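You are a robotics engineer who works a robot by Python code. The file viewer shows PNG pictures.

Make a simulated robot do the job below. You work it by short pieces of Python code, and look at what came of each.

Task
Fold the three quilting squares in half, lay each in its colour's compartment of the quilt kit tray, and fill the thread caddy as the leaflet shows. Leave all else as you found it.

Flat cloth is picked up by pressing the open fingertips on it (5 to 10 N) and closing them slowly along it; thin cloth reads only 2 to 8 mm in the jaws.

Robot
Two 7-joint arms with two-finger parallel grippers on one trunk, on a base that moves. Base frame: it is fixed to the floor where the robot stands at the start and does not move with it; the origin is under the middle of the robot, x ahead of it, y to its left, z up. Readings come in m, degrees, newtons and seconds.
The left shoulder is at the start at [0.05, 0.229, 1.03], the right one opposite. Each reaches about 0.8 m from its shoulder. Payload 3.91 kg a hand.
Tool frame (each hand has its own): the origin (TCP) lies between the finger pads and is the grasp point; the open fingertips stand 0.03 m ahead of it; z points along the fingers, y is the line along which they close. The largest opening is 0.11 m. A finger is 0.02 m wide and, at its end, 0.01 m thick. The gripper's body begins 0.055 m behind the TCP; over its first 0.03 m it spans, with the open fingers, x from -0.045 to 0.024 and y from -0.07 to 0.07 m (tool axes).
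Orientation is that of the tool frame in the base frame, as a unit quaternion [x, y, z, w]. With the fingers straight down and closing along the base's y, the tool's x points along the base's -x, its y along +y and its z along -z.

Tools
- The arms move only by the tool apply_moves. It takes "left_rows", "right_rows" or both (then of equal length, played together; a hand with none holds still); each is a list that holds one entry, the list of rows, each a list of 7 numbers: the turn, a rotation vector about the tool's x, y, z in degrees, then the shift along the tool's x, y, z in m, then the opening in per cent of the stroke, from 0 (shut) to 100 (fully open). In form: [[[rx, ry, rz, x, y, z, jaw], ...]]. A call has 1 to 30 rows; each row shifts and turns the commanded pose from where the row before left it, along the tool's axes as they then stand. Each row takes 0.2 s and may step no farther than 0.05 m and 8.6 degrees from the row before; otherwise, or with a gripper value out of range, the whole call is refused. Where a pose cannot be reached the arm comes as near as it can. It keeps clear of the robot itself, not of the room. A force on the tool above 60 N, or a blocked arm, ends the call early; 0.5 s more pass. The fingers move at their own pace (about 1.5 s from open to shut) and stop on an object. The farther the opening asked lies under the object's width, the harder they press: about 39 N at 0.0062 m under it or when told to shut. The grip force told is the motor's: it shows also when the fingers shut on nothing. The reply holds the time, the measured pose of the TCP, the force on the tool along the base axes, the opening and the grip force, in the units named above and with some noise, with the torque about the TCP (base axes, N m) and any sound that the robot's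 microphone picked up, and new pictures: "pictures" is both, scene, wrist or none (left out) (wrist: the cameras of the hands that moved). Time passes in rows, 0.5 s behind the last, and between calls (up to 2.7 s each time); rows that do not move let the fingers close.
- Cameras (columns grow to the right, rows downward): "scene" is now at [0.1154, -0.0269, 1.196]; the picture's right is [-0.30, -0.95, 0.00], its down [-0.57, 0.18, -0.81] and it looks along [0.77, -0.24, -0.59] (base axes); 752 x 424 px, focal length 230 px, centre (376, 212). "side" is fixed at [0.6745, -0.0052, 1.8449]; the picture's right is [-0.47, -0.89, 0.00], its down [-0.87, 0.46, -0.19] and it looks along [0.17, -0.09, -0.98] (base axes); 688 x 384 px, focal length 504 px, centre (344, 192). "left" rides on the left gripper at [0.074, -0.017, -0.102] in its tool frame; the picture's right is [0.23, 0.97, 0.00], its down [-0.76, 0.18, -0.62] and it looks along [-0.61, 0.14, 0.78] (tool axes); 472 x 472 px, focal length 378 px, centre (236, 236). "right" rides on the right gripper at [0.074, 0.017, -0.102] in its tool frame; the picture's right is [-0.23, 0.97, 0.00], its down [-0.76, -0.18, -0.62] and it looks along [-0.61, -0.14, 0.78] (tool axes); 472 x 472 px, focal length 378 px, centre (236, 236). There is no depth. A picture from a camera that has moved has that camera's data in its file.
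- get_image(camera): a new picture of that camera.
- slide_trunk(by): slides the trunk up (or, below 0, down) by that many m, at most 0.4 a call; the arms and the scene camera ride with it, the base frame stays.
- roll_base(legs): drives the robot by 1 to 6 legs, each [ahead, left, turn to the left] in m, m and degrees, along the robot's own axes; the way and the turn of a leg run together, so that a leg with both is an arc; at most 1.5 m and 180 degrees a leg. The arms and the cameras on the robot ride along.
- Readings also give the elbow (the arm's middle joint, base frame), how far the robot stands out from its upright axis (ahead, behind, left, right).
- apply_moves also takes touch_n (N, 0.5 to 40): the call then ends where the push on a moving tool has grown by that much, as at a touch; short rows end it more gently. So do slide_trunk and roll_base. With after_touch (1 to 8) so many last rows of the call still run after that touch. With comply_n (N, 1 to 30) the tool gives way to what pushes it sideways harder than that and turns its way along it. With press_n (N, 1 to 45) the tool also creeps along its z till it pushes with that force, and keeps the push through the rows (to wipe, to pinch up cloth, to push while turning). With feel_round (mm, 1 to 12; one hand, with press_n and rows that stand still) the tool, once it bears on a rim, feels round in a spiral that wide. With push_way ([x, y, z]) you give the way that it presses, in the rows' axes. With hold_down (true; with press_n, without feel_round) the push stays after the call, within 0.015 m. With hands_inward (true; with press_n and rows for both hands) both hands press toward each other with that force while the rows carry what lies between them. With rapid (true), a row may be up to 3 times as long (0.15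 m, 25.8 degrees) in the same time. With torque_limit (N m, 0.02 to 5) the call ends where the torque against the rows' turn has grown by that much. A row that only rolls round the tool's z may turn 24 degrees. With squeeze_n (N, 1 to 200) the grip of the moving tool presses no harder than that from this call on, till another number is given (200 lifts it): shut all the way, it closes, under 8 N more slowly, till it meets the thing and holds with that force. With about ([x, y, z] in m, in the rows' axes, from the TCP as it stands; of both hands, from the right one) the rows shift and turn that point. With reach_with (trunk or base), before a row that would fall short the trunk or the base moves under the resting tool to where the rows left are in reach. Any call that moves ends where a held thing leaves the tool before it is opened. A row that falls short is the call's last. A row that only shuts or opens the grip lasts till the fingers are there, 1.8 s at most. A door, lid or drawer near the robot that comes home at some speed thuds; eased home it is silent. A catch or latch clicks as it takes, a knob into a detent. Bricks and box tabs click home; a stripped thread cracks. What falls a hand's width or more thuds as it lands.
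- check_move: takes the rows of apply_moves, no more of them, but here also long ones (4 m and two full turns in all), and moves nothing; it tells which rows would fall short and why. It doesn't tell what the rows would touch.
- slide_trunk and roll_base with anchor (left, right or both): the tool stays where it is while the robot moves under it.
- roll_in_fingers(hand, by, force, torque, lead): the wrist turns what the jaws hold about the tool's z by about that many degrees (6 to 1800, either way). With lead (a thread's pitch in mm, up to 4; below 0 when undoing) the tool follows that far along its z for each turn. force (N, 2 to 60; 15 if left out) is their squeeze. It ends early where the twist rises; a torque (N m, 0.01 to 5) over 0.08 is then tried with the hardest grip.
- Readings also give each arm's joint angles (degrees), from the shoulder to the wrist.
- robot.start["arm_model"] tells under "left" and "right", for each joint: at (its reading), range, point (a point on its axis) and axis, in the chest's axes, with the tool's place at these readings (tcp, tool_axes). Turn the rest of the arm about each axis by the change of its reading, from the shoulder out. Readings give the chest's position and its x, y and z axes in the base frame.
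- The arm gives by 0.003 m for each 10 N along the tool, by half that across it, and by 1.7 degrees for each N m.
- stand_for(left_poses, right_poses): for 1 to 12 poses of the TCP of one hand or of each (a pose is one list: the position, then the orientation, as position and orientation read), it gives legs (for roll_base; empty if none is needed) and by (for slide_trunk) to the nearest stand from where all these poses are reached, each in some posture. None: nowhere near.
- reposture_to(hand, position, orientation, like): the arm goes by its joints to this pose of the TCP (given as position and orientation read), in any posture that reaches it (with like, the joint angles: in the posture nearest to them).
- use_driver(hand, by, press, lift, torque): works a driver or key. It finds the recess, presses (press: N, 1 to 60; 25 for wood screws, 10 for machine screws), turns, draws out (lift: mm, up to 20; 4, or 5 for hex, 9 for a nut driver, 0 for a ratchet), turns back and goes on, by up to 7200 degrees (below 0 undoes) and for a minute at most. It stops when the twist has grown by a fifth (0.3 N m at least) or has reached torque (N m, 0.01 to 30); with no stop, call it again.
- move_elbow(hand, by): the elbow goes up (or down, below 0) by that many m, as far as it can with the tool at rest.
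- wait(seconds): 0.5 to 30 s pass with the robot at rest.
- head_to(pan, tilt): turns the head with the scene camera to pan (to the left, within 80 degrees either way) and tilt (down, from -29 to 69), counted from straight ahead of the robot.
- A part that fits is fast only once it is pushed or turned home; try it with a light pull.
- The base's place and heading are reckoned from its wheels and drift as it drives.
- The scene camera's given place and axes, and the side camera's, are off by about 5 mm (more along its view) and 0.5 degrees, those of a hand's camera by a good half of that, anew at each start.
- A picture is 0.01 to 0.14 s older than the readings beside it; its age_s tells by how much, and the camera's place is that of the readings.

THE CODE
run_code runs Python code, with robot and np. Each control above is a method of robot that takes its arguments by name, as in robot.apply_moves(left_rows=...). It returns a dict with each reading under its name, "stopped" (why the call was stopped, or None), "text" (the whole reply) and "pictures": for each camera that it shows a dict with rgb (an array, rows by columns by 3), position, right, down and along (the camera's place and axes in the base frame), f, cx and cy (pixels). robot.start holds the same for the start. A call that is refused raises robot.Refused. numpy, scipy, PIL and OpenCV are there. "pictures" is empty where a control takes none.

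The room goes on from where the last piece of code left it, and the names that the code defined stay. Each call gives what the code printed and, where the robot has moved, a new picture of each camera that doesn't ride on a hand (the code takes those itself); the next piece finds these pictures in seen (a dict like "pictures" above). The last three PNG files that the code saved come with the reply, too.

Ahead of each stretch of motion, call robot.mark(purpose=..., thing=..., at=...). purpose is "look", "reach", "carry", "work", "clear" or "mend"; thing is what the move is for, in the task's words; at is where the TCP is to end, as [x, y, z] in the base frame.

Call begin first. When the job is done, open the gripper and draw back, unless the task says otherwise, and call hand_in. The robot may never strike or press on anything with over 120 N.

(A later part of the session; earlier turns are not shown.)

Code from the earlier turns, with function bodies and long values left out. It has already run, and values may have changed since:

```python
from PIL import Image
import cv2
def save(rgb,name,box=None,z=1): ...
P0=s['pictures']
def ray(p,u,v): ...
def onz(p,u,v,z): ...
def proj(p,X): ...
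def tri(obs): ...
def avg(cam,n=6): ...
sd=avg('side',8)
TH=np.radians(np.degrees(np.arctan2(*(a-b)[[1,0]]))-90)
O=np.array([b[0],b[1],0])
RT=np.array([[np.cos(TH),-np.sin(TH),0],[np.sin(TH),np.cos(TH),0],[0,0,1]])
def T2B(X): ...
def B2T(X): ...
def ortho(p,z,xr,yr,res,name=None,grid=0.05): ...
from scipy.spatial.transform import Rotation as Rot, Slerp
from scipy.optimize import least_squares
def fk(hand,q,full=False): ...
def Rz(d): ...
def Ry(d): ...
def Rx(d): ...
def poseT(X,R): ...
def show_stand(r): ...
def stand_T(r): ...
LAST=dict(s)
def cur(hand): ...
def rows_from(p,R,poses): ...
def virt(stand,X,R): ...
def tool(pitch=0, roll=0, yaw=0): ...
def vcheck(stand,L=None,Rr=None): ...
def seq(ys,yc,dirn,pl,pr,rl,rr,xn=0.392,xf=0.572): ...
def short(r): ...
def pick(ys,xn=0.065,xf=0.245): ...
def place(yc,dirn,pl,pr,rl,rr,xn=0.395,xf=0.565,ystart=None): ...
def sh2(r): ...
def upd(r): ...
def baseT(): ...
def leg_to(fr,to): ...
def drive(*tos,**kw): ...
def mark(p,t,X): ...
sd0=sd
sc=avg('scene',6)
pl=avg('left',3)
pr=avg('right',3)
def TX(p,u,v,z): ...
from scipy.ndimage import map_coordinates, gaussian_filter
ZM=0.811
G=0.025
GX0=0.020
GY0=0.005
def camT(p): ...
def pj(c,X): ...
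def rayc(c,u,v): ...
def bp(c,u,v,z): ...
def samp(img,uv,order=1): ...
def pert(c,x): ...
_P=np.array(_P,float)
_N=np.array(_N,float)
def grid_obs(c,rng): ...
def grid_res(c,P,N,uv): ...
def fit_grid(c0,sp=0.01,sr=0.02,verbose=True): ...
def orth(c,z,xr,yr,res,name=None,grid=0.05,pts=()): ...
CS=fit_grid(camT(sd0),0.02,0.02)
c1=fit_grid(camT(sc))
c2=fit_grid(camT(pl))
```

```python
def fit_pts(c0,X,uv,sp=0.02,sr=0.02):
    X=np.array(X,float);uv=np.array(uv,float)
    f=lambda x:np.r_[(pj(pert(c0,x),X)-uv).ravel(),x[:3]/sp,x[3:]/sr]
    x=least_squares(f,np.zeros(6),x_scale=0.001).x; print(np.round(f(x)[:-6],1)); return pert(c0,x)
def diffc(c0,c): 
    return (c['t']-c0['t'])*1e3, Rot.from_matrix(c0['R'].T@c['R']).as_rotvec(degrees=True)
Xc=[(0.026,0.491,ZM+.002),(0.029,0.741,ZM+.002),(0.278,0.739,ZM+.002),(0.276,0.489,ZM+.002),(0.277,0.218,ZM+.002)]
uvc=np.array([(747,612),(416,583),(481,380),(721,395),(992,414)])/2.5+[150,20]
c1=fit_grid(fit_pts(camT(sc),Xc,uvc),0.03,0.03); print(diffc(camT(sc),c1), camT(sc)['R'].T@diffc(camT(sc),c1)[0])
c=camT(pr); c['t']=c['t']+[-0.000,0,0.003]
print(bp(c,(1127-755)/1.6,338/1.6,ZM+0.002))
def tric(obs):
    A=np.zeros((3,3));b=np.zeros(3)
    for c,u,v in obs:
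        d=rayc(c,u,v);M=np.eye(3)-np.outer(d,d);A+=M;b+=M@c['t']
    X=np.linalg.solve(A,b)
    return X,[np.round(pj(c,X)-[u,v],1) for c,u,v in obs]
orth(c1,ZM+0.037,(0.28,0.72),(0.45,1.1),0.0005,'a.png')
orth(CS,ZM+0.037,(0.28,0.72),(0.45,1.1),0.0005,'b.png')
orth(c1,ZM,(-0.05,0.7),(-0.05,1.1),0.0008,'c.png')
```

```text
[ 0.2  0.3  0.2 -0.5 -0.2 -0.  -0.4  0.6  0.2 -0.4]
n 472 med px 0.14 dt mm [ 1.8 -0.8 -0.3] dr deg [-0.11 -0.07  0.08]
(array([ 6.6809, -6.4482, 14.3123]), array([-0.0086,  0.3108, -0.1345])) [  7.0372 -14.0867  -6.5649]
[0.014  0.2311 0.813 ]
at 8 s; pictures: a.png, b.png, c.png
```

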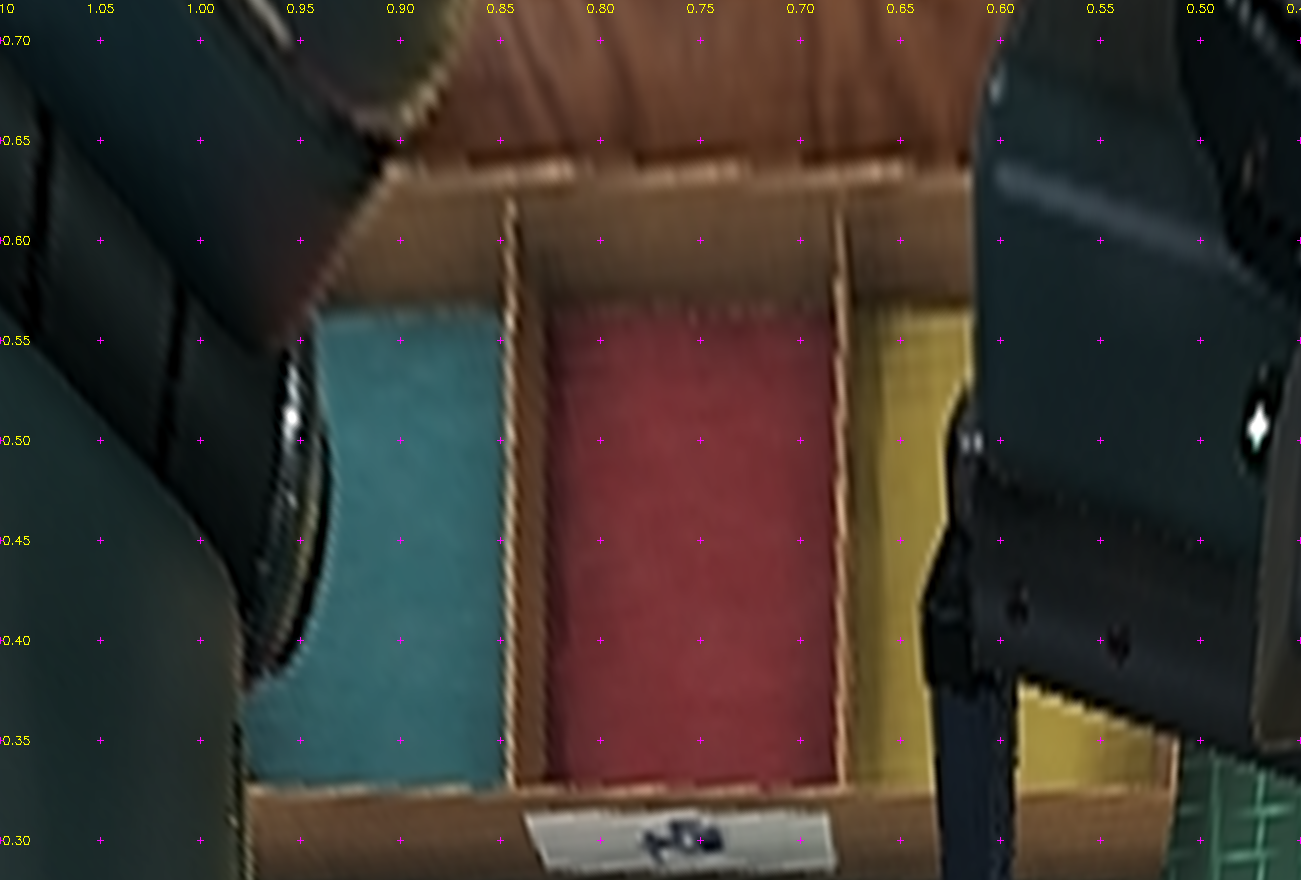

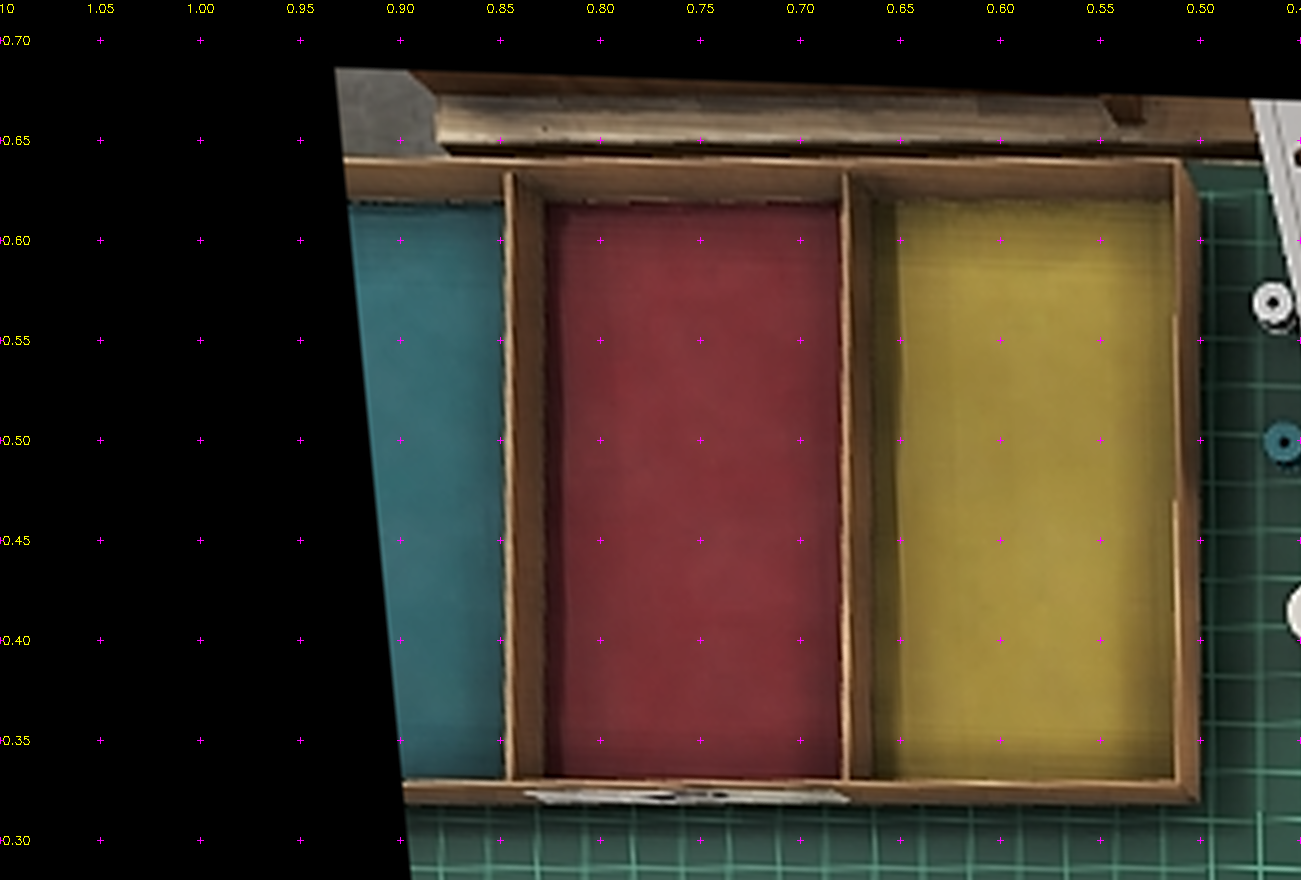

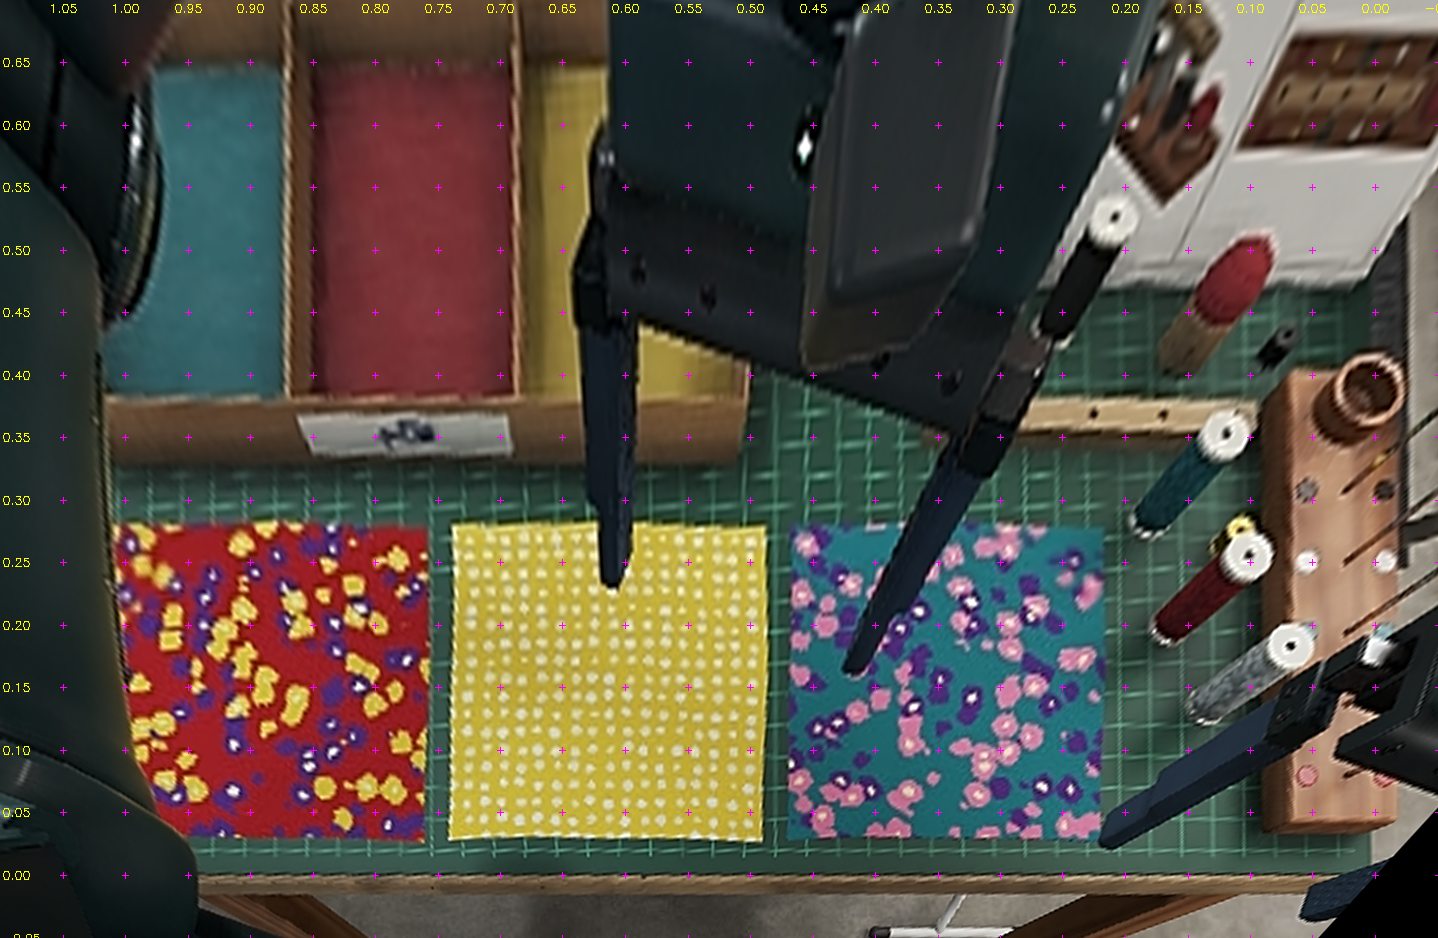

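```python
c=camT(pr); c['t']=c['t']+[0.011,-0.009,0.009]
c3=fit_grid(c,0.02,0.01); print(diffc(camT(pr),c3)); print(bp(c3,(1127-755)/1.6,338/1.6,ZM+0.002))
print(bp(c2,242/1.6,102/1.6,ZM+0.002),bp(c2,330/1.6,484/1.6,ZM+0.002),bp(c2,199/1.6,114/1.6,ZM+0.002))
orth(c3,ZM,(-0.05,0.2),(0.05,0.45),0.0004,'a.png')
orth(CS,ZM,(-0.05,0.2),(0.05,0.45),0.0004,'b.png')
for h,p in (('left',pl),('right',pr)):
    pp,R=cur(h); print(h,R.T@(p['position']-pp),R.T@p['along'],R.T@p['right'])
```

```text
n 70 med px 0.01 dt mm [-3.3  4.7  2.7] dr deg [-0.14  0.    0.08]
(array([ 7.6797, -4.2891, 11.6683]), array([-0.1403,  0.0001,  0.0804]))
[0.0274 0.223  0.813 ]
[0.0252 0.5028 0.813 ] [0.2749 0.5    0.813 ] [0.0279 0.4825 0.813 ]
left [ 0.0742 -0.0159 -0.1021] [-0.6068  0.1397  0.7825] [0.2264 0.974  0.0019]
right [ 0.0723  0.0165 -0.1041] [-0.6059 -0.1415  0.7829] [-0.229   0.9734 -0.0012]
at 8 s; pictures: a.png, b.png
```

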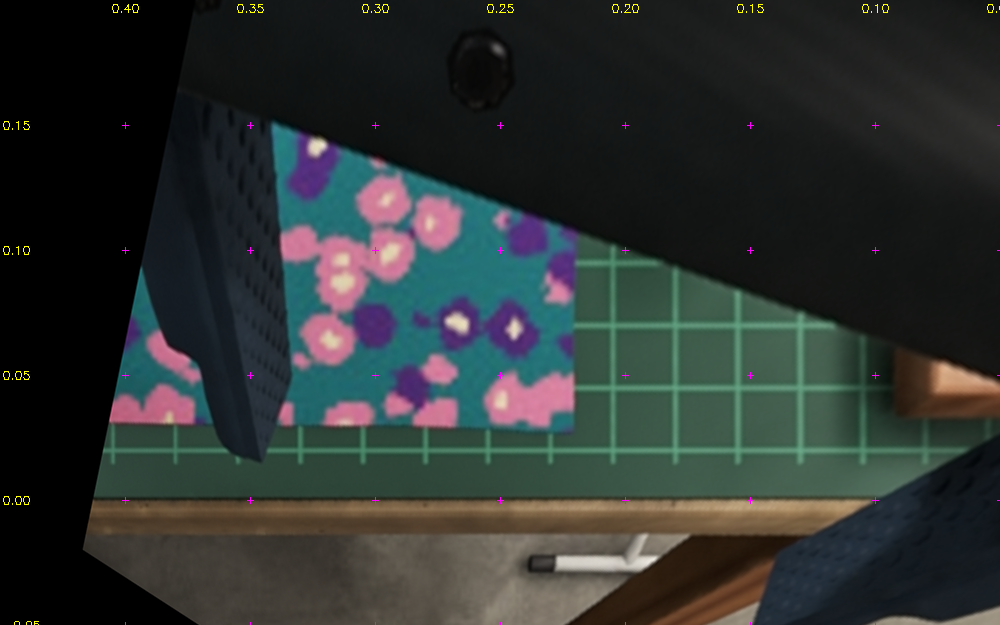

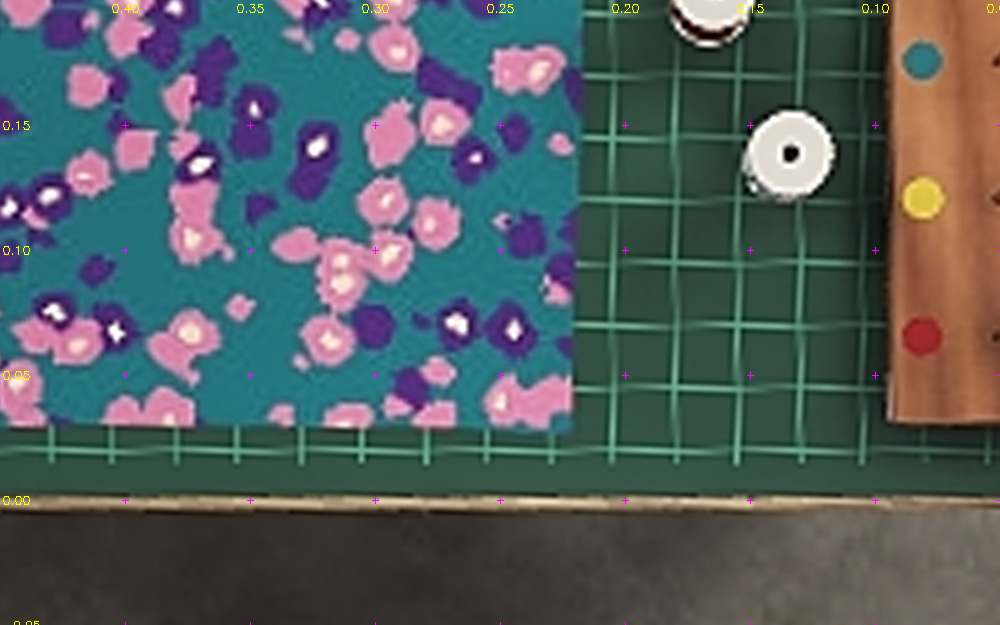

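```python
c=camT(pl); c['t']=c['t']+[0.002,-0.011,0.004]
c2=fit_grid(c,0.02,0.01); print(diffc(camT(pl),c2))
print(bp(c2,242/1.6,102/1.6,ZM+0.002),bp(c2,330/1.6,484/1.6,ZM+0.002),bp(c2,199/1.6,114/1.6,ZM+0.002))
for n,c,p in (('scene',c1,sc),('left',c2,pl),('right',c3,pr)):
    c0=camT(p); print(n,'t',c0['t'],'dt',(c['t']-c0['t'])*1e3,'rot in T',Rot.from_matrix(c['R']@c0['R'].T).as_rotvec(degrees=True), np.abs(grid_res(c,*c['ob'])).mean())
```

```text
n 118 med px 0.02 dt mm [-0.8 -0.2 -1.3] dr deg [ 0.22 -0.28  0.11]
(array([  1.2094, -11.1759,   2.6896]), array([ 0.2184, -0.2758,  0.1073]))
[0.0252 0.4917 0.813 ] [0.2749 0.4889 0.813 ] [0.0279 0.4714 0.813 ]
scene t [-0.2034  0.6144  1.1786] dt [ 6.6809 -6.4482 14.3123] rot in T [-0.3202 -0.0211 -0.1084] 0.15970158798926662
left t [-0.0382  0.571   1.0942] dt [  1.2094 -11.1759   2.6896] rot in T [-0.1233  0.2339 -0.2556] 0.047603725444712884
right t [-0.1256  0.324   1.0518] dt [ 7.6797 -4.2891 11.6683] rot in T [-0.0339 -0.145  -0.0631] 0.021950077071401456
at 8 s; pictures: none, as the robot has not moved
```

```python
CAL=[]  # (camera, picture, fitted camera, stand index)
STAND=1
CAL+= [('left',pl,c2,1),('right',pr,c3,1)]
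O=O-RT@np.array([0.005,-0.0073,0.007])
def curT(h):
    p,R=cur(h); return B2T(p),RT.T@R
CMD={}
def cmdT(h):
    if h in CMD: return B2T(CMD[h][0]),RT.T@CMD[h][1]
    return curT(h)
def tipTCP(tip,R): return np.array(tip,float)-0.03*R[:,2]
from scipy.interpolate import PchipInterpolator, CubicSpline
def plan(W,v=0.045,w=7.5,acc=3,nmin=2,jv=14):
    """W: {hand:[(pos,R,jaw),...]} in T (start is added). smooth path through the way points."""
    hs=list(W); n=len(W[hs[0]])
    full={}
    for h in hs:
        p,R=cmdT(h); j=JAW[h]; L=[(p,R,j)]
        for q,Q,k in W[h]:
            L.append((np.array(q,float),L[-1][1] if Q is None else Q,L[-1][2] if k is None else k))
        full[h]=L
    seg=[max(max(np.linalg.norm(full[h][i+1][0]-full[h][i][0])/v,Rot.from_matrix(full[h][i][1].T@full[h][i+1][1]).magnitude()*57.3/w,abs(full[h][i+1][2]-full[h][i][2])/jv) for h in hs)+1e-3 for i in range(n)]
    u=np.r_[0,np.cumsum(seg)]; uu=np.linspace(0,u[-1],400); D={}
    for h in hs:
        L=full[h]; R0=L[0][1]
        Y=np.array([np.r_[q,Rot.from_matrix(R0.T@Q).as_rotvec(),k] for q,Q,k in L])
        D[h]=PchipInterpolator(u,Y)
    ds=np.max([np.maximum(np.maximum(np.linalg.norm(np.diff(D[h](uu)[:,:3],axis=0),axis=1)/v,np.linalg.norm(np.diff(D[h](uu)[:,3:6],axis=0),axis=1)*57.3/w),np.abs(np.diff(D[h](uu)[:,6]))/jv) for h in hs],0)+1e-9
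    S=np.r_[0,np.cumsum(ds)]
    N=nmin
    while True:
        k=np.arange(N); sp=np.minimum(1,np.minimum(k+1,N-k)/acc)
        if sp.sum()>=S[-1]: break
        N+=1
    us=np.interp(np.cumsum(sp)/sp.sum()*S[-1],S,uu)
    return {h:[(y[:3],full[h][0][1]@Rot.from_rotvec(y[3:6]).as_matrix(),float(np.clip(y[6],0,100))) for y in D[h](us)] for h in hs}
JAW={'left':100.,'right':100.}
def torows(h,poses):
    return rows_from(*cmdT(h),poses)
def check(PL):
    kw={}
    for h,ps in PL.items():
        if len(ps)>30: ps=[ps[i] for i in np.linspace(0,len(ps)-1,30).round().astype(int)]
        kw[h+'_rows']=[torows(h,ps)]
    return robot.check_move(**kw)['text']
def status(r=None):
    for h in ('left','right'):
        p,R=curT(h); e=''
        if h in CMD: e='err %s mm %.1f deg'%(((p-cmdT(h)[0])*1e3).round(1),Rot.from_matrix(R.T@cmdT(h)[1]).magnitude()*57.3)
        print(h,p,'F',(RT.T@np.array(LAST[h+'_ft_force'])).round(1),'gap',LAST[h+'_finger_gap'],'gf',LAST[h+'_grip_force'],e)
    if r is not None:
        known=('t:','left_','right_','trunk tr','robot x','stands','chest','head pan')
        print('t',r.get('t'),'stopped:',r['stopped'],[l for l in r['text'].split('\n') if not l.startswith(known)])
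def run(PL,chk=True,quiet=False,**kw):
    if chk:
        t=check(PL)
        if 'every row' not in t: print('CHECK:',t); raise RuntimeError('not in reach')
    n=len(next(iter(PL.values())))
    for i in range(0,n,30):
        a={h+'_rows':[torows(h,ps[i:i+30])] for h,ps in PL.items()}
        r=upd(robot.apply_moves(**a,**kw))
        for h,ps in PL.items():
            q,Q,j=ps[i:i+30][-1]; JAW[h]=j
            if r['stopped'] or 'press_n' in kw or 'comply_n' in kw: CMD.pop(h,None)
            else: CMD[h]=(T2B(q),RT@Q)
        if r['stopped']: break
    if not quiet: status(r)
    return r
def go(W,v=0.045,w=7.5,acc=3,nmin=2,jv=14,**kw): return run(plan(W,v,w,acc,nmin,jv),**kw)
def margin(stand,h,X,R):
    xb,yb,hd,zc=stand; sg=1 if h=='left' else -1
    wv=Rz(-hd)@(np.array(X)-0.19*R[:,2]-[xb,yb,zc+0.007])-[0.05,sg*0.229,0]
    d=np.linalg.norm(wv); al=np.degrees(np.arcsin(-sg*wv[1]/d))
    return 0.608*np.cos(np.radians(max(0,al-23)))-d
ZF=ZM+0.005
def laypath(yc,dirn,pitch,roll=18,xn=0.39,xf=0.56):
    R=tool(pitch,-dirn*roll); out={}
    for h,x in (('left',xf),('right',xn)):
        out[h]=[(tipTCP([x,yc+dirn*a,ZF+z],R),R) for a,z in ((-0.06,0.145),(-0.04,0.10),(0.01,0.07),(0.042,0.014))]
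    return out
for yc,dirn in ((0.596,1),(0.763,-1),(0.93,-1)):
  for pitch in (15,20,25):
    lp=laypath(yc,dirn,pitch); best=[]
    for yb in np.arange(0.5,0.781,0.02):
        for hd in range(-30,20,2):
            st=(-0.18,yb,hd,1.10); best.append((min(margin(st,h,*w) for h in lp for w in lp[h]),yb,hd))
    m,yb,hd=max(best); print(yc,pitch,round(m,3),round(yb,2),hd, sh2(vcheck((-0.18,yb,hd,1.107),[([0.3,yb,0.98],tool(pitch))]+lp['left'],[([0.13,yb,0.98],tool(pitch))]+lp['right'])))
```

```text
0.596 15 -0.027 0.7 -20 left :row 2, 3 (row 2: the arm is stretched; short by 0.024 m and 1.0 degrees; another posture of the | right:row 5 (row 5: joint 2 at its end (1 is at the shoulder); short by 0.022 m and 0.0 degrees; no c
0.596 20 -0.012 0.7 -20 left :row 2 (row 2: the arm is stretched; short by 0.006 m and 0.0 degrees; another posture of the ar
0.596 25 0.003 0.7 -20 ok
0.763 15 -0.029 0.7 -14 left :row 4, 5 (row 4: the arm would meet the other arm; short by 0.024 m and 0.0 degrees; no clear p | right:row 2 (row 2: joint 2 at its end (1 is at the shoulder); short by 0.012 m and 1.0 degrees; anot
0.763 20 -0.013 0.72 -16 left :row 5 (row 5: the arm is stretched; short by 0.017 m and 0.0 degrees; no clear posture reaches 
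0.763 25 0.001 0.74 -18 ok
0.93 15 -0.04 0.78 -4 left :row 2, 3, 4, 5 (row 2: the arm would meet the other arm; short by 0.036 m and 2.0 degrees; no c | right:row 2, 3 (row 2: the arm would meet the other arm; short by 0.036 m and 2.0 degrees; another po
0.93 20 -0.028 0.78 -4 left :row 2, 3, 4, 5 (row 2: the arm would meet the other arm; short by 0.019 m and 1.0 degrees; no c | right:row 2, 3 (row 2: the arm would meet the other arm; short by 0.024 m and 1.0 degrees; another po
0.93 25 -0.014 0.78 -2 left :row 3, 4, 5 (row 3: the arm would meet the other arm; short by 0.04 m and 0.0 degrees; no clear | right:row 2, 3 (row 2: the arm would meet the other arm; short by 0.013 m and 1.0 degrees; another po
at 8 s; pictures: scene, side
```

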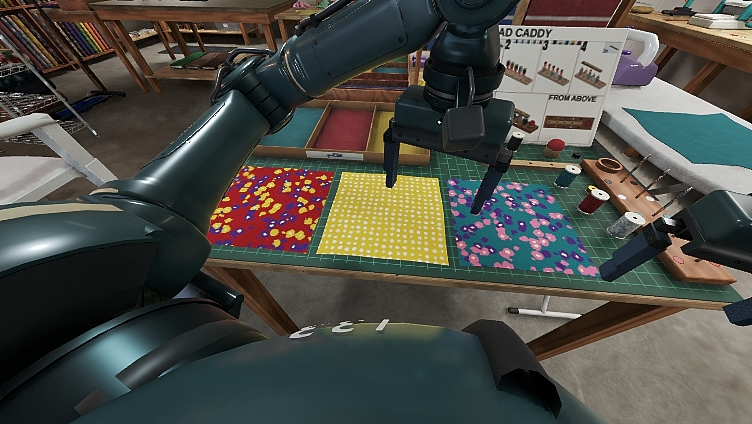

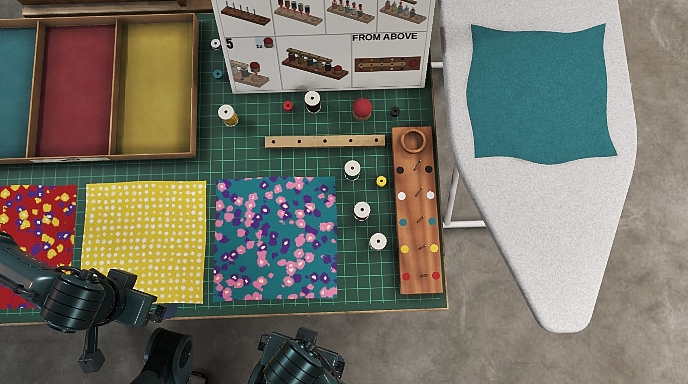

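```python
Rp=tool(20)
def pinchpose(x,y,z,R=Rp):  # lowest fingertip edge at (x-0.009,y,z): pad middle at x
    t=np.array([x,y,z+0.01*abs(R[2,0])]); return tipTCP(t,R)
mark('reach','yellow quilting square',pinchpose(0.238,0.613,ZM))
r=upd(robot.slide_trunk(by=0.07)); CMD.clear(); status(r)
W={'left':[(pinchpose(0.225,0.605,ZM+0.13),tool(14,0,-5),70),(pinchpose(0.238,0.613,ZM+0.03),Rp,52)],
   'right':[(pinchpose(0.055,0.56,ZM+0.12),tool(14,0,-5),70),(pinchpose(0.068,0.615,ZM+0.03),Rp,52)]}
PL=plan(W); print(len(PL['left']))
r=run(PL)
pl=avg('left',3); pr=avg('right',3)
save(np.hstack([pl['rgb'],pr['rgb']]),'c.png',None,1.6)
```

```text
left [0.0402 0.5537 1.0685] F [-0.9 -0.3 -0.3] gap 0.1098 gf 0.0 
right [-0.0575  0.2751  1.0253] F [-0.2 -1.3 -0.1] gap 0.1101 gf 0.0 
t 9.3 stopped: None []
12
left [0.2295 0.614  0.8724] F [-0.2 -0.4  0.4] gap 0.0572 gf 0.0 err [ 1.7  1.  -0.2] mm 0.2 deg
right [0.0569 0.6158 0.8718] F [-0.7 -0.2  0. ] gap 0.057 gf 0.0 err [-0.9  0.8 -0.8] mm 0.4 deg
t 12.4 stopped: None ["left joints allow a turn about the tool's z of: [260.0, -90.0]", "right joints allow a turn about the tool's z of: [110.0, -270.0]"]
at 12 s; pictures: scene, side, c.png
```

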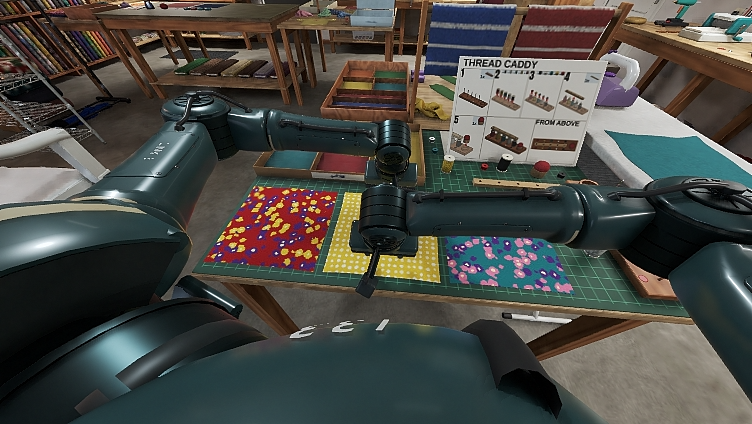

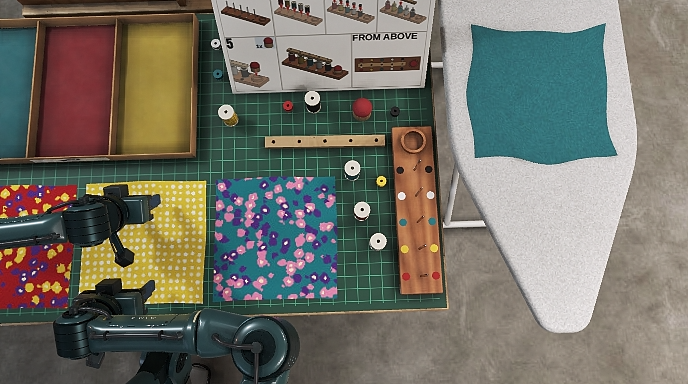

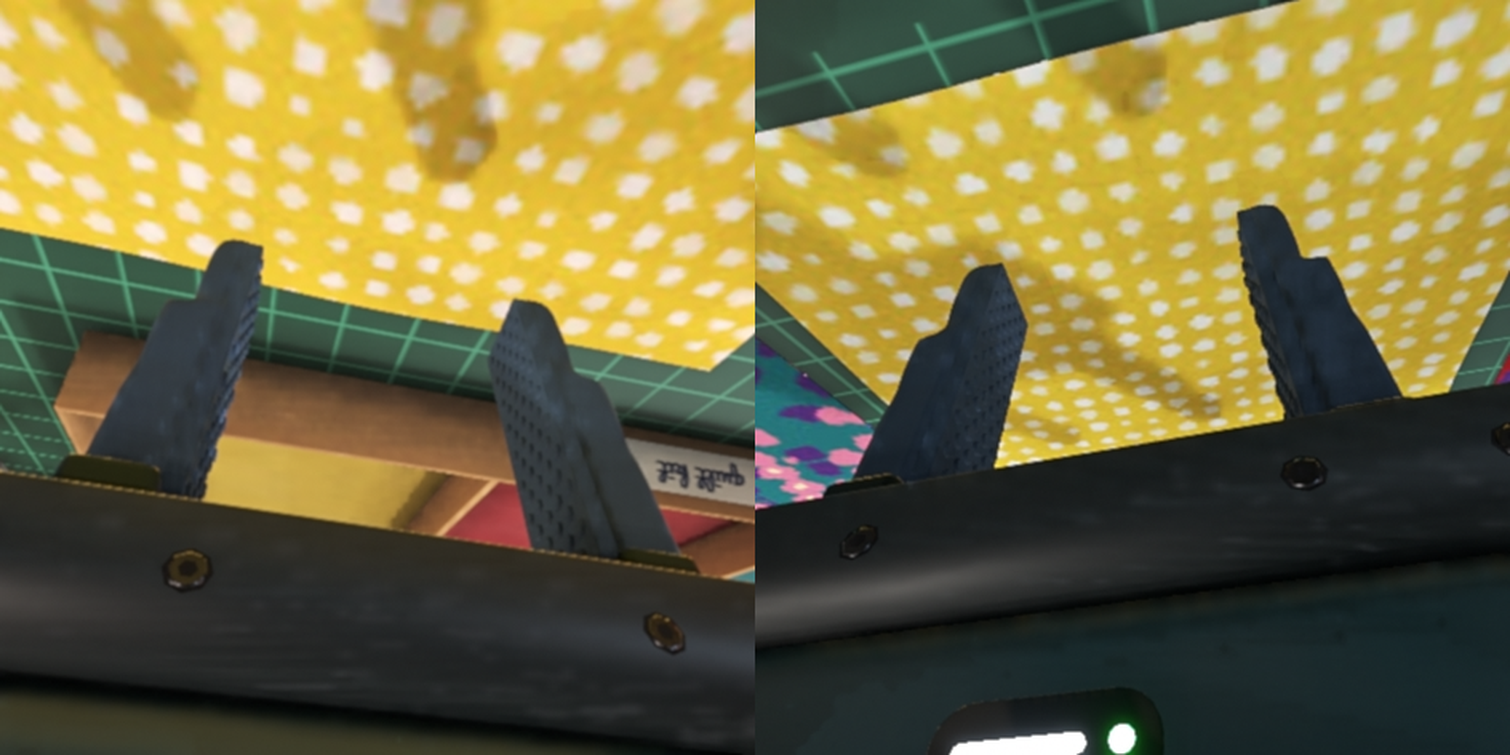

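```python
MOUNT={}
for h,p in (('left',pl),('right',pr)):
    pp,R=cur(h); c=camT(p); Rc=RT@c['R']
    print(h,R.T@(p['position']-pp),(R.T@Rc).T.ravel())
    sg=-1 if h=='left' else 1
    MOUNT[h]=dict(R=R.T@Rc,t=np.array([0.074,sg*0.017,-0.102]),f=p['f'],cx=236.,cy=236.)
tips={'left':[((0.01,-0.0286,0.03),(262/1.6,246/1.6)),((0.01,0.0286,0.03),(513/1.6,299/1.6)),((0.01,-0.0549,0.03),(94,139.5)),((0.01,0.0549,0.03),(380,200)),((-0.01,0.0549,0.03),(359,239))],
'right':[((0.01,-0.0285,0.03),(247/1.6,263/1.6)),((0.01,0.0285,0.03),(483/1.6,211/1.6)),((0.01,-0.055,0.03),(93.5,178)),((0.01,0.055,0.03),(373.5,116)),((-0.01,-0.055,0.03),(113.5,214)),((-0.01,0.055,0.03),(373,161))]}
for h in tips:
    X=[a for a,b in tips[h]];uv=[b for a,b in tips[h]]
    print(h,(pj(MOUNT[h],X)-uv).round(1).ravel())
    m=fit_pts(MOUNT[h],X,uv,0.003,0.005); print(diffc(MOUNT[h],m))
for h,p in (('left',pl),('right',pr)):
    c=fit_grid(camT(p),0.01,0.005); c0=camT(p)
    print(h,'dt',(c['t']-c0['t'])*1e3,'rot in T',Rot.from_matrix(c['R']@c0['R'].T).as_rotvec(degrees=True))
    orth(c,ZM+0.002,(-0.03,0.36),(0.42,0.8),0.0005,h+'.png')
```

```text
left [ 0.0723 -0.0184 -0.1017] [ 0.2283  0.9736 -0.0026 -0.7614  0.1769 -0.6237 -0.6068  0.1444  0.7816]
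right [ 0.0737  0.0163 -0.1024] [-0.2263  0.9741 -0.0009 -0.7626 -0.1777 -0.622  -0.606  -0.1401  0.783 ]
left [  1.5 -13.9  -9.6 -15.9  -1.7 -15.2  -7.3 -15.9  -6.9 -16. ]
[ 3.6  1.1 -3.1 -0.4 -1.9 -0.5  1.  -0.2  0.2 -0.3]
(array([ 1.6599, -1.7207,  7.4106]), array([ 0.163 , -0.0903, -0.149 ]))
right [ 5.3  7.4  3.   8.9  3.8  7.   4.6  9.2  4.5  9.9  5.1 12. ]
[ 1.  -1.3 -1.6 -0.7 -0.4 -1.3 -0.2 -0.9  0.7  2.1  0.7  2.6]
(array([-2.5175,  0.7782, -1.9571]), array([-0.2043,  0.0966,  0.2066]))
n 67 med px 0.03 dt mm [19.4 -4.8 -3.4] dr deg [ 0.22 -0.26 -0.02]
left dt [19.388  -4.8311 -3.3711] rot in T [-0.1966  0.1695 -0.2294]
few
right dt [0. 0. 0.] rot in T [0. 0. 0.]
at 12 s; pictures: left.png, right.png
```

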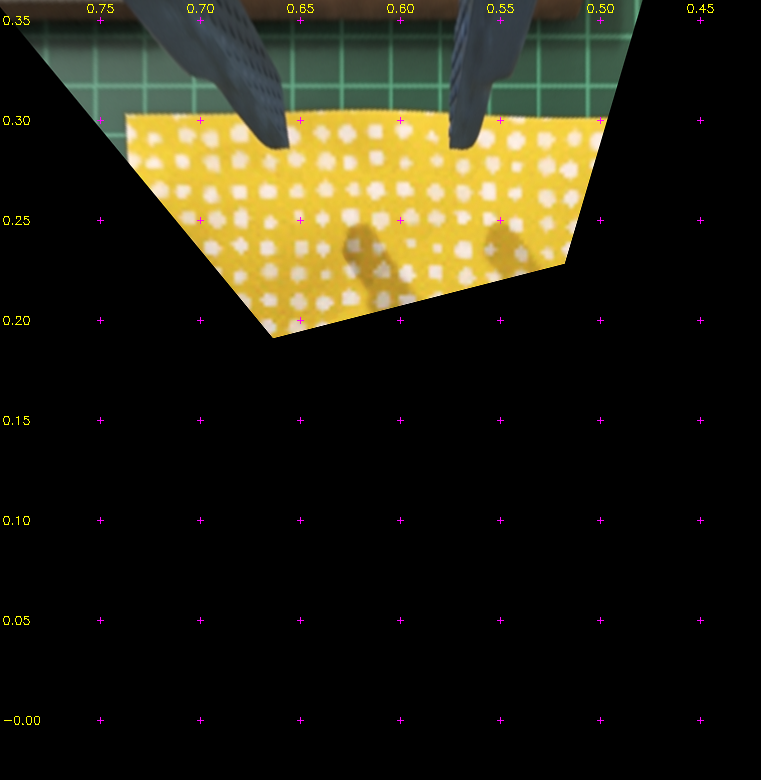

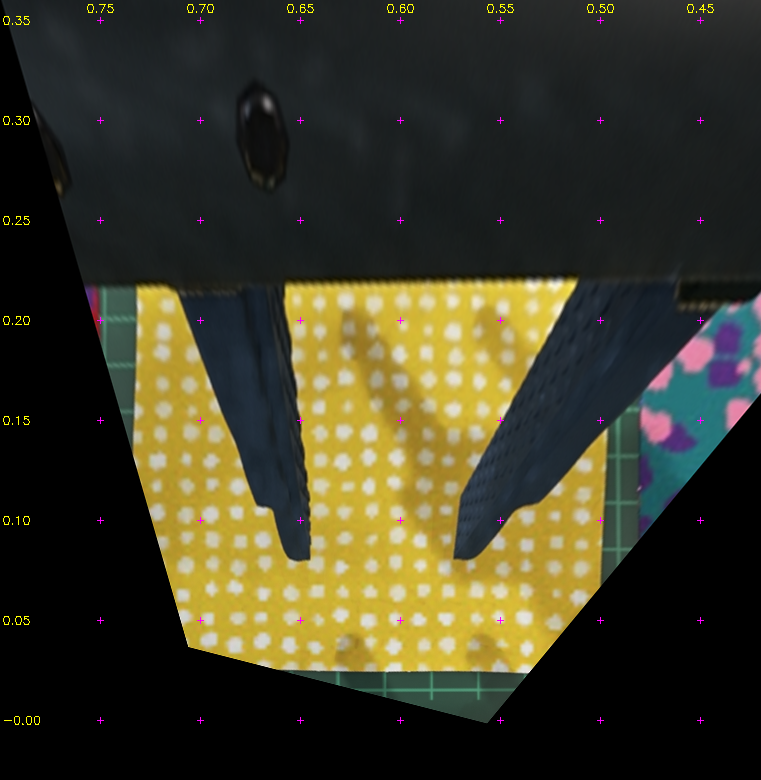

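```python
rs=[robot.get_image(camera='left') for i in range(8)]
print(rs[0]['text'])
print(np.array([r['pictures']['left']['position'] for r in rs]).std(0)*1e3,np.array([r['pictures']['left']['along'] for r in rs]).std(0)*57.3)
print(np.array([r['pictures']['left']['position'] for r in rs]))
print([k for k in rs[0]])
```

```text
taken
[0. 0. 0.] [0. 0. 0.]
[[0.9175 0.3163 0.9359]
 [0.9175 0.3163 0.9359]
 [0.9175 0.3163 0.9359]
 [0.9175 0.3163 0.9359]
 [0.9175 0.3163 0.9359]
 [0.9175 0.3163 0.9359]
 [0.9175 0.3163 0.9359]
 [0.9175 0.3163 0.9359]]
['stopped', 'text', 'taken', 'pictures']
at 12 s; pictures: none, as the robot has not moved
```

```python
G=0.0254; GX0=0.0203; GY0=0.005; ZM=0.797; ZF=ZM+0.005
_P=[];_N=[]
for i in range(0,25):
    for j in range(1,41):
        for fr in (0.3,0.7):
            _P.append([GX0+G*i,GY0+G*(j+fr),0]);_N.append([1,0,0])
            _P.append([GX0+G*(i+fr),GY0+G*j,0]);_N.append([0,1,0])
_P=np.array(_P,float);_N=np.array(_N,float)
def rescale(c):
    d=dict(c); d['t']=(c['t']-[0,0,0.811])*1.016+[0,0,ZM]; return d
CS=fit_grid(rescale(CS),0.05,0.05); c1=fit_grid(rescale(c1),.05,.05); c2=fit_grid(rescale(c2),.05,.05); c3=fit_grid(rescale(c3),.05,.05)
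NOM={}
for h,sg in (('left',-1),('right',1)):
    al=np.array([-0.6065,-sg*0.1416,0.7824]);al/=np.linalg.norm(al); ri=np.array([-sg*0.1416,0.6065,0]);ri/=np.linalg.norm(ri)
    NOM[h]=dict(R=np.stack([ri,np.cross(al,ri),al],1),t=np.array([0.0738,sg*0.0172,-0.102]),f=pl['f'],cx=236.,cy=236.)
def camB(p):
    R=np.stack([p['right'],p['down'],p['along']],1); u,_,vt=np.linalg.svd(R); return np.array(p['position'],float),u@vt
def tcp_pic(h,p):
    t,R=camB(p); Rt=R@NOM[h]['R'].T; return t-Rt@NOM[h]['t'],Rt
for h,p in (('left',pl),('right',pr)):
    t,R=tcp_pic(h,p); print(h,'pic-cmd',(t-CMD[h][0])*1e3,Rot.from_matrix(R@CMD[h][1].T).as_rotvec(degrees=True),'pic-read',(t-cur(h)[0])*1e3)
MX={'left':np.zeros(6),'right':np.zeros(6),'scene':np.zeros(6)}
def corr(t,R,x): return t+R@x[:3],R@Rot.from_rotvec(x[3:]).as_matrix()
def camX(name,p,mx=None,fr=None):
    t,R=corr(*camB(p),MX[name] if mx is None else mx)
    o,Rt=(O,RT) if fr is None else (np.array([fr[0],fr[1],fr[3]]),Rz(np.degrees(fr[2])))
    return dict(R=Rt.T@R,t=Rt.T@(t-o),f=p['f'],cx=p['cx'],cy=p['cy'],rgb=p['rgb'])
def mountX(h,mx=None):
    t,R=corr(NOM[h]['t'],NOM[h]['R'],MX[h] if mx is None else mx); return dict(NOM[h],t=t,R=R)
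CAL=[('left',CAL[0][1],c2['ob'],1),('right',CAL[1][1],c3['ob'],1),('scene',sc,c1['ob'],1)]
FR={1:np.array([O[0],O[1],TH,0.])}
def setframe(k):
    global O,RT,TH
    f=FR[k]; O=np.array([f[0],f[1],f[3]]); TH=f[2]; RT=Rz(np.degrees(TH))
def bundle(verbose=True):
    ks=sorted(FR); names=['left','right','scene']; n=len(CAL)
    x0=np.r_[np.concatenate([MX[a] for a in names]),np.concatenate([FR[k] for k in ks]),np.zeros(6*n)]
    def un(x): return {a:x[6*i:6*i+6] for i,a in enumerate(names)},{k:x[18+4*i:22+4*i] for i,k in enumerate(ks)},x[18+4*len(ks):].reshape(n,6)
    def f(x):
        mx,fr,e=un(x); out=[]
        for (a,p,ob,k),ee in zip(CAL,e):
            r=grid_res(pert(camX(a,p,mx[a],fr[k]),ee),*ob)/(0.3 if a!='scene' else 0.6); out.append(np.sign(r)*np.sqrt(2*(np.sqrt(1+r*r)-1)))
            out.append(ee[:3]/(0.0005 if a!='scene' else 0.001)); out.append(ee[3:]/0.0015)
        for h in tips:
            out.append((pj(mountX(h,mx[h]),[a for a,b in tips[h]])-[b for a,b in tips[h]]).ravel()/1.5)
        for a in names: out.append(mx[a][:3]/(0.004 if a!='scene' else 0.007)); out.append(mx[a][3:]/0.007)
        zs=np.array([fr[k][3] for k in ks]); out.append((zs-zs.mean())/0.0003)
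        return np.concatenate(out)
    sol=least_squares(f,x0,x_scale=0.001); mx,fr,e=un(sol.x); MX.update(mx); FR.update(fr); setframe(STAND)
    if verbose:
        for a in names: print(a,(mx[a][:3]*1e3).round(1),np.degrees(mx[a][3:]).round(2))
        for k in ks[-4:]: print('frame',k,fr[k][[0,1,3]],np.degrees(fr[k][2]).round(2))
        for (a,p,ob,k),ee in list(zip(CAL,e))[-8:]: print(' ',a,k,len(ob[0]),(ee[:3]*1e3).round(1),np.degrees(ee[3:]).round(2))
bundle()
cl=fit_grid(camX('left',pl),0.003,0.003); cr=fit_grid(camX('right',pr),0.003,0.003)
orth(cl,ZM+0.002,(-0.03,0.36),(0.42,0.8),0.0005,'a.png');orth(cr,ZM+0.002,(-0.03,0.36),(0.42,0.8),0.0005,'b.png')
orth(CS,ZM,(-0.05,0.7),(-0.05,1.0),0.0008,'c.png')
status()
```

```text
n 761 med px 0.2 dt mm [-0.1 -0.1 -0. ] dr deg [ 0. -0. -0.]
n 474 med px 0.14 dt mm [-0.  -0.1  0. ] dr deg [-0. -0.  0.]
n 118 med px 0.02 dt mm [-0.  -0.1  0. ] dr deg [ 0. -0. -0.]
n 71 med px 0.01 dt mm [-0.2 -0.  -0.2] dr deg [-0.04  0.01  0.01]
left pic-cmd [ 2.9777 -1.3411  0.1409] [ 0.0358 -0.2697 -0.0105] pic-read [ 1.0125 -1.4663  0.3519]
right pic-cmd [-0.7322  0.5096 -0.4974] [-0.1457  0.3542  0.0403] pic-read [-0.3224 -0.61    0.3136]
left [-0.7 -6.   4. ] [ 0.21 -0.17 -0.01]
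right [ 1.4  2.8 -0.2] [-0.14  0.15  0.03]
scene [-3.6 -4.6 -4.2] [-0.01  0.22 -0.21]
frame 1 [ 0.5453 -0.1727 -0.0001] -25.58
  left 1 118 [-0.2 -0.7  0.1] [ 0.01 -0.07  0.01]
  right 1 71 [ 0.2  0.7 -0.1] [ 0.02  0.07 -0.01]
  scene 1 474 [0.  0.1 0.1] [-0.    0.01 -0.01]
n 66 med px 0.02 dt mm [-2.3 -0.3 -1.2] dr deg [ 0.03 -0.01 -0.07]
n 17 med px 0.02 dt mm [-0.4  1.5 -0.6] dr deg [ 0.02 -0.05  0.04]
left [0.2276 0.6198 0.8655] F [-0.2 -0.4  0.4] gap 0.0572 gf 0.0 err [ 1.7  1.  -0.2] mm 0.2 deg
right [0.0551 0.622  0.8649] F [-0.7 -0.2  0. ] gap 0.057 gf 0.0 err [-0.9  0.8 -0.8] mm 0.4 deg
at 12 s; pictures: a.png, b.png, c.png
```

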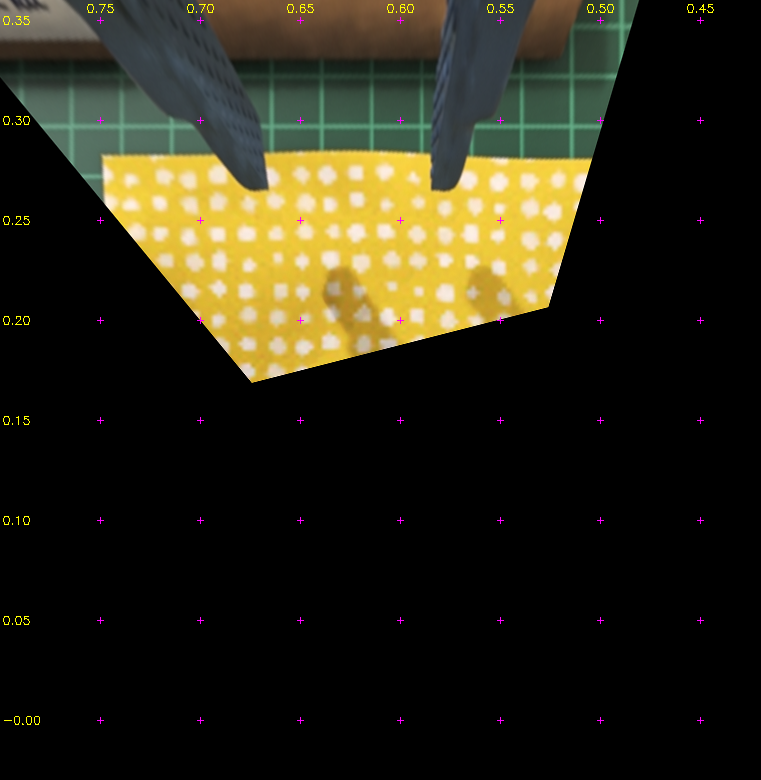

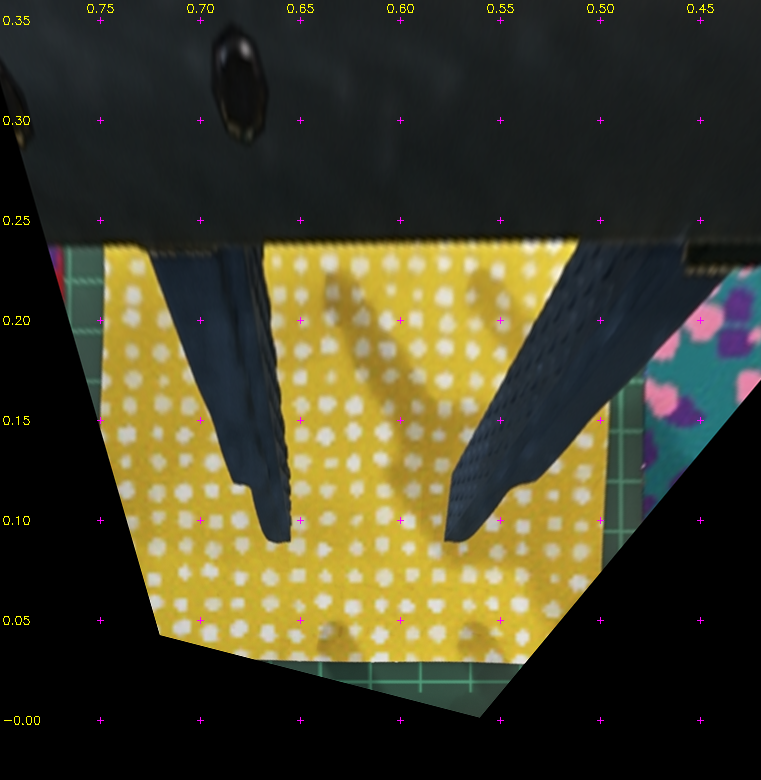

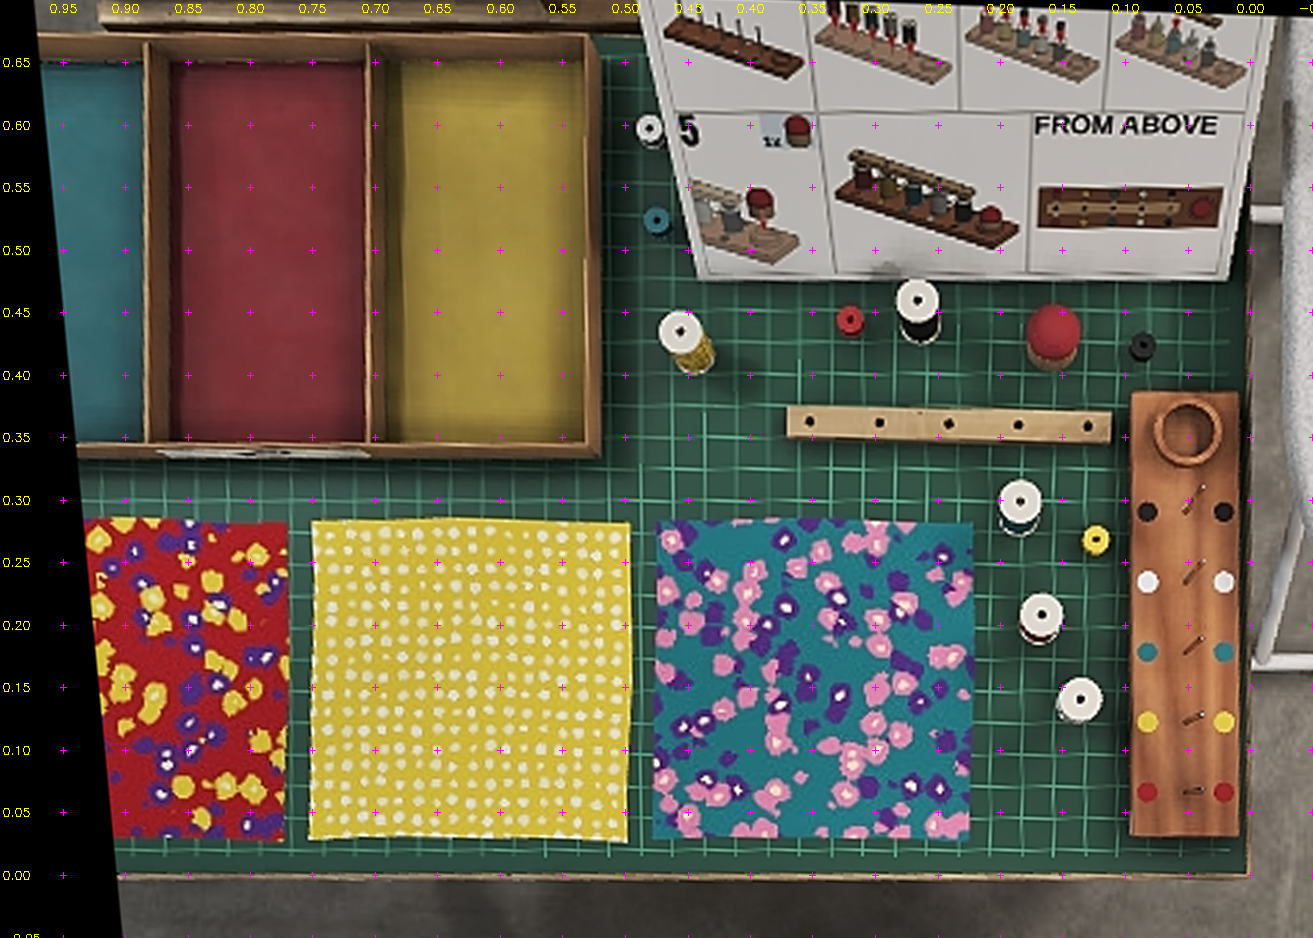

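```python
CAL+=[('left',pl,cl['ob'],1),('right',pr,cr['ob'],1)]; bundle(False)
def still(hs,jaws): 
    return {h:[(*cmdT(h),j) for j in jaws] for h in hs}
def down_way(h): return [float(v) for v in cmdT(h)[1].T@[0,0,-1]]
mark('reach','yellow quilting square',pinchpose(0.242,0.6225,ZM))
r=go({'left':[(pinchpose(0.242,0.6225,ZM+0.006),Rp,52)],'right':[(pinchpose(0.072,0.625,ZM+0.006),Rp,52)]},v=0.02,acc=2)
r=run(still(['left','right'],[52]*7),chk=False,press_n=7,push_way=down_way('left'))
for h in ('left','right'):
    p,R=curT(h); print(h,'lowest',p+0.03*R[:,2]+0.01*R[:,0])
```

```text
left [0.2333 0.6236 0.8337] F [-0.2  0.2 -0.5] gap 0.0572 gf 0.0 err [ 1.5  1.1 -1. ] mm 0.2 deg
right [0.0622 0.625  0.8353] F [ 0.1 -0.7  0.3] gap 0.057 gf 0.1 err [ 0.5 -0.   0.6] mm 0.2 deg
t 13.5 stopped: None ["left joints allow a turn about the tool's z of: [270.0, -90.0]", "right joints allow a turn about the tool's z of: [120.0, -270.0]"]
left [0.2321 0.6232 0.8313] F [0.2 0.9 5.6] gap 0.0572 gf 0.0 
right [0.0627 0.6253 0.8325] F [-0.1 -0.9  7.5] gap 0.057 gf 0.1 
t 15.0 stopped: None ["left joints allow a turn about the tool's z of: [270.0, -90.0]", "right joints allow a turn about the tool's z of: [120.0, -270.0]"]
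left lowest [0.2332 0.6233 0.7997]
right lowest [0.0638 0.6253 0.8009]
at 15 s; pictures: scene, side
```

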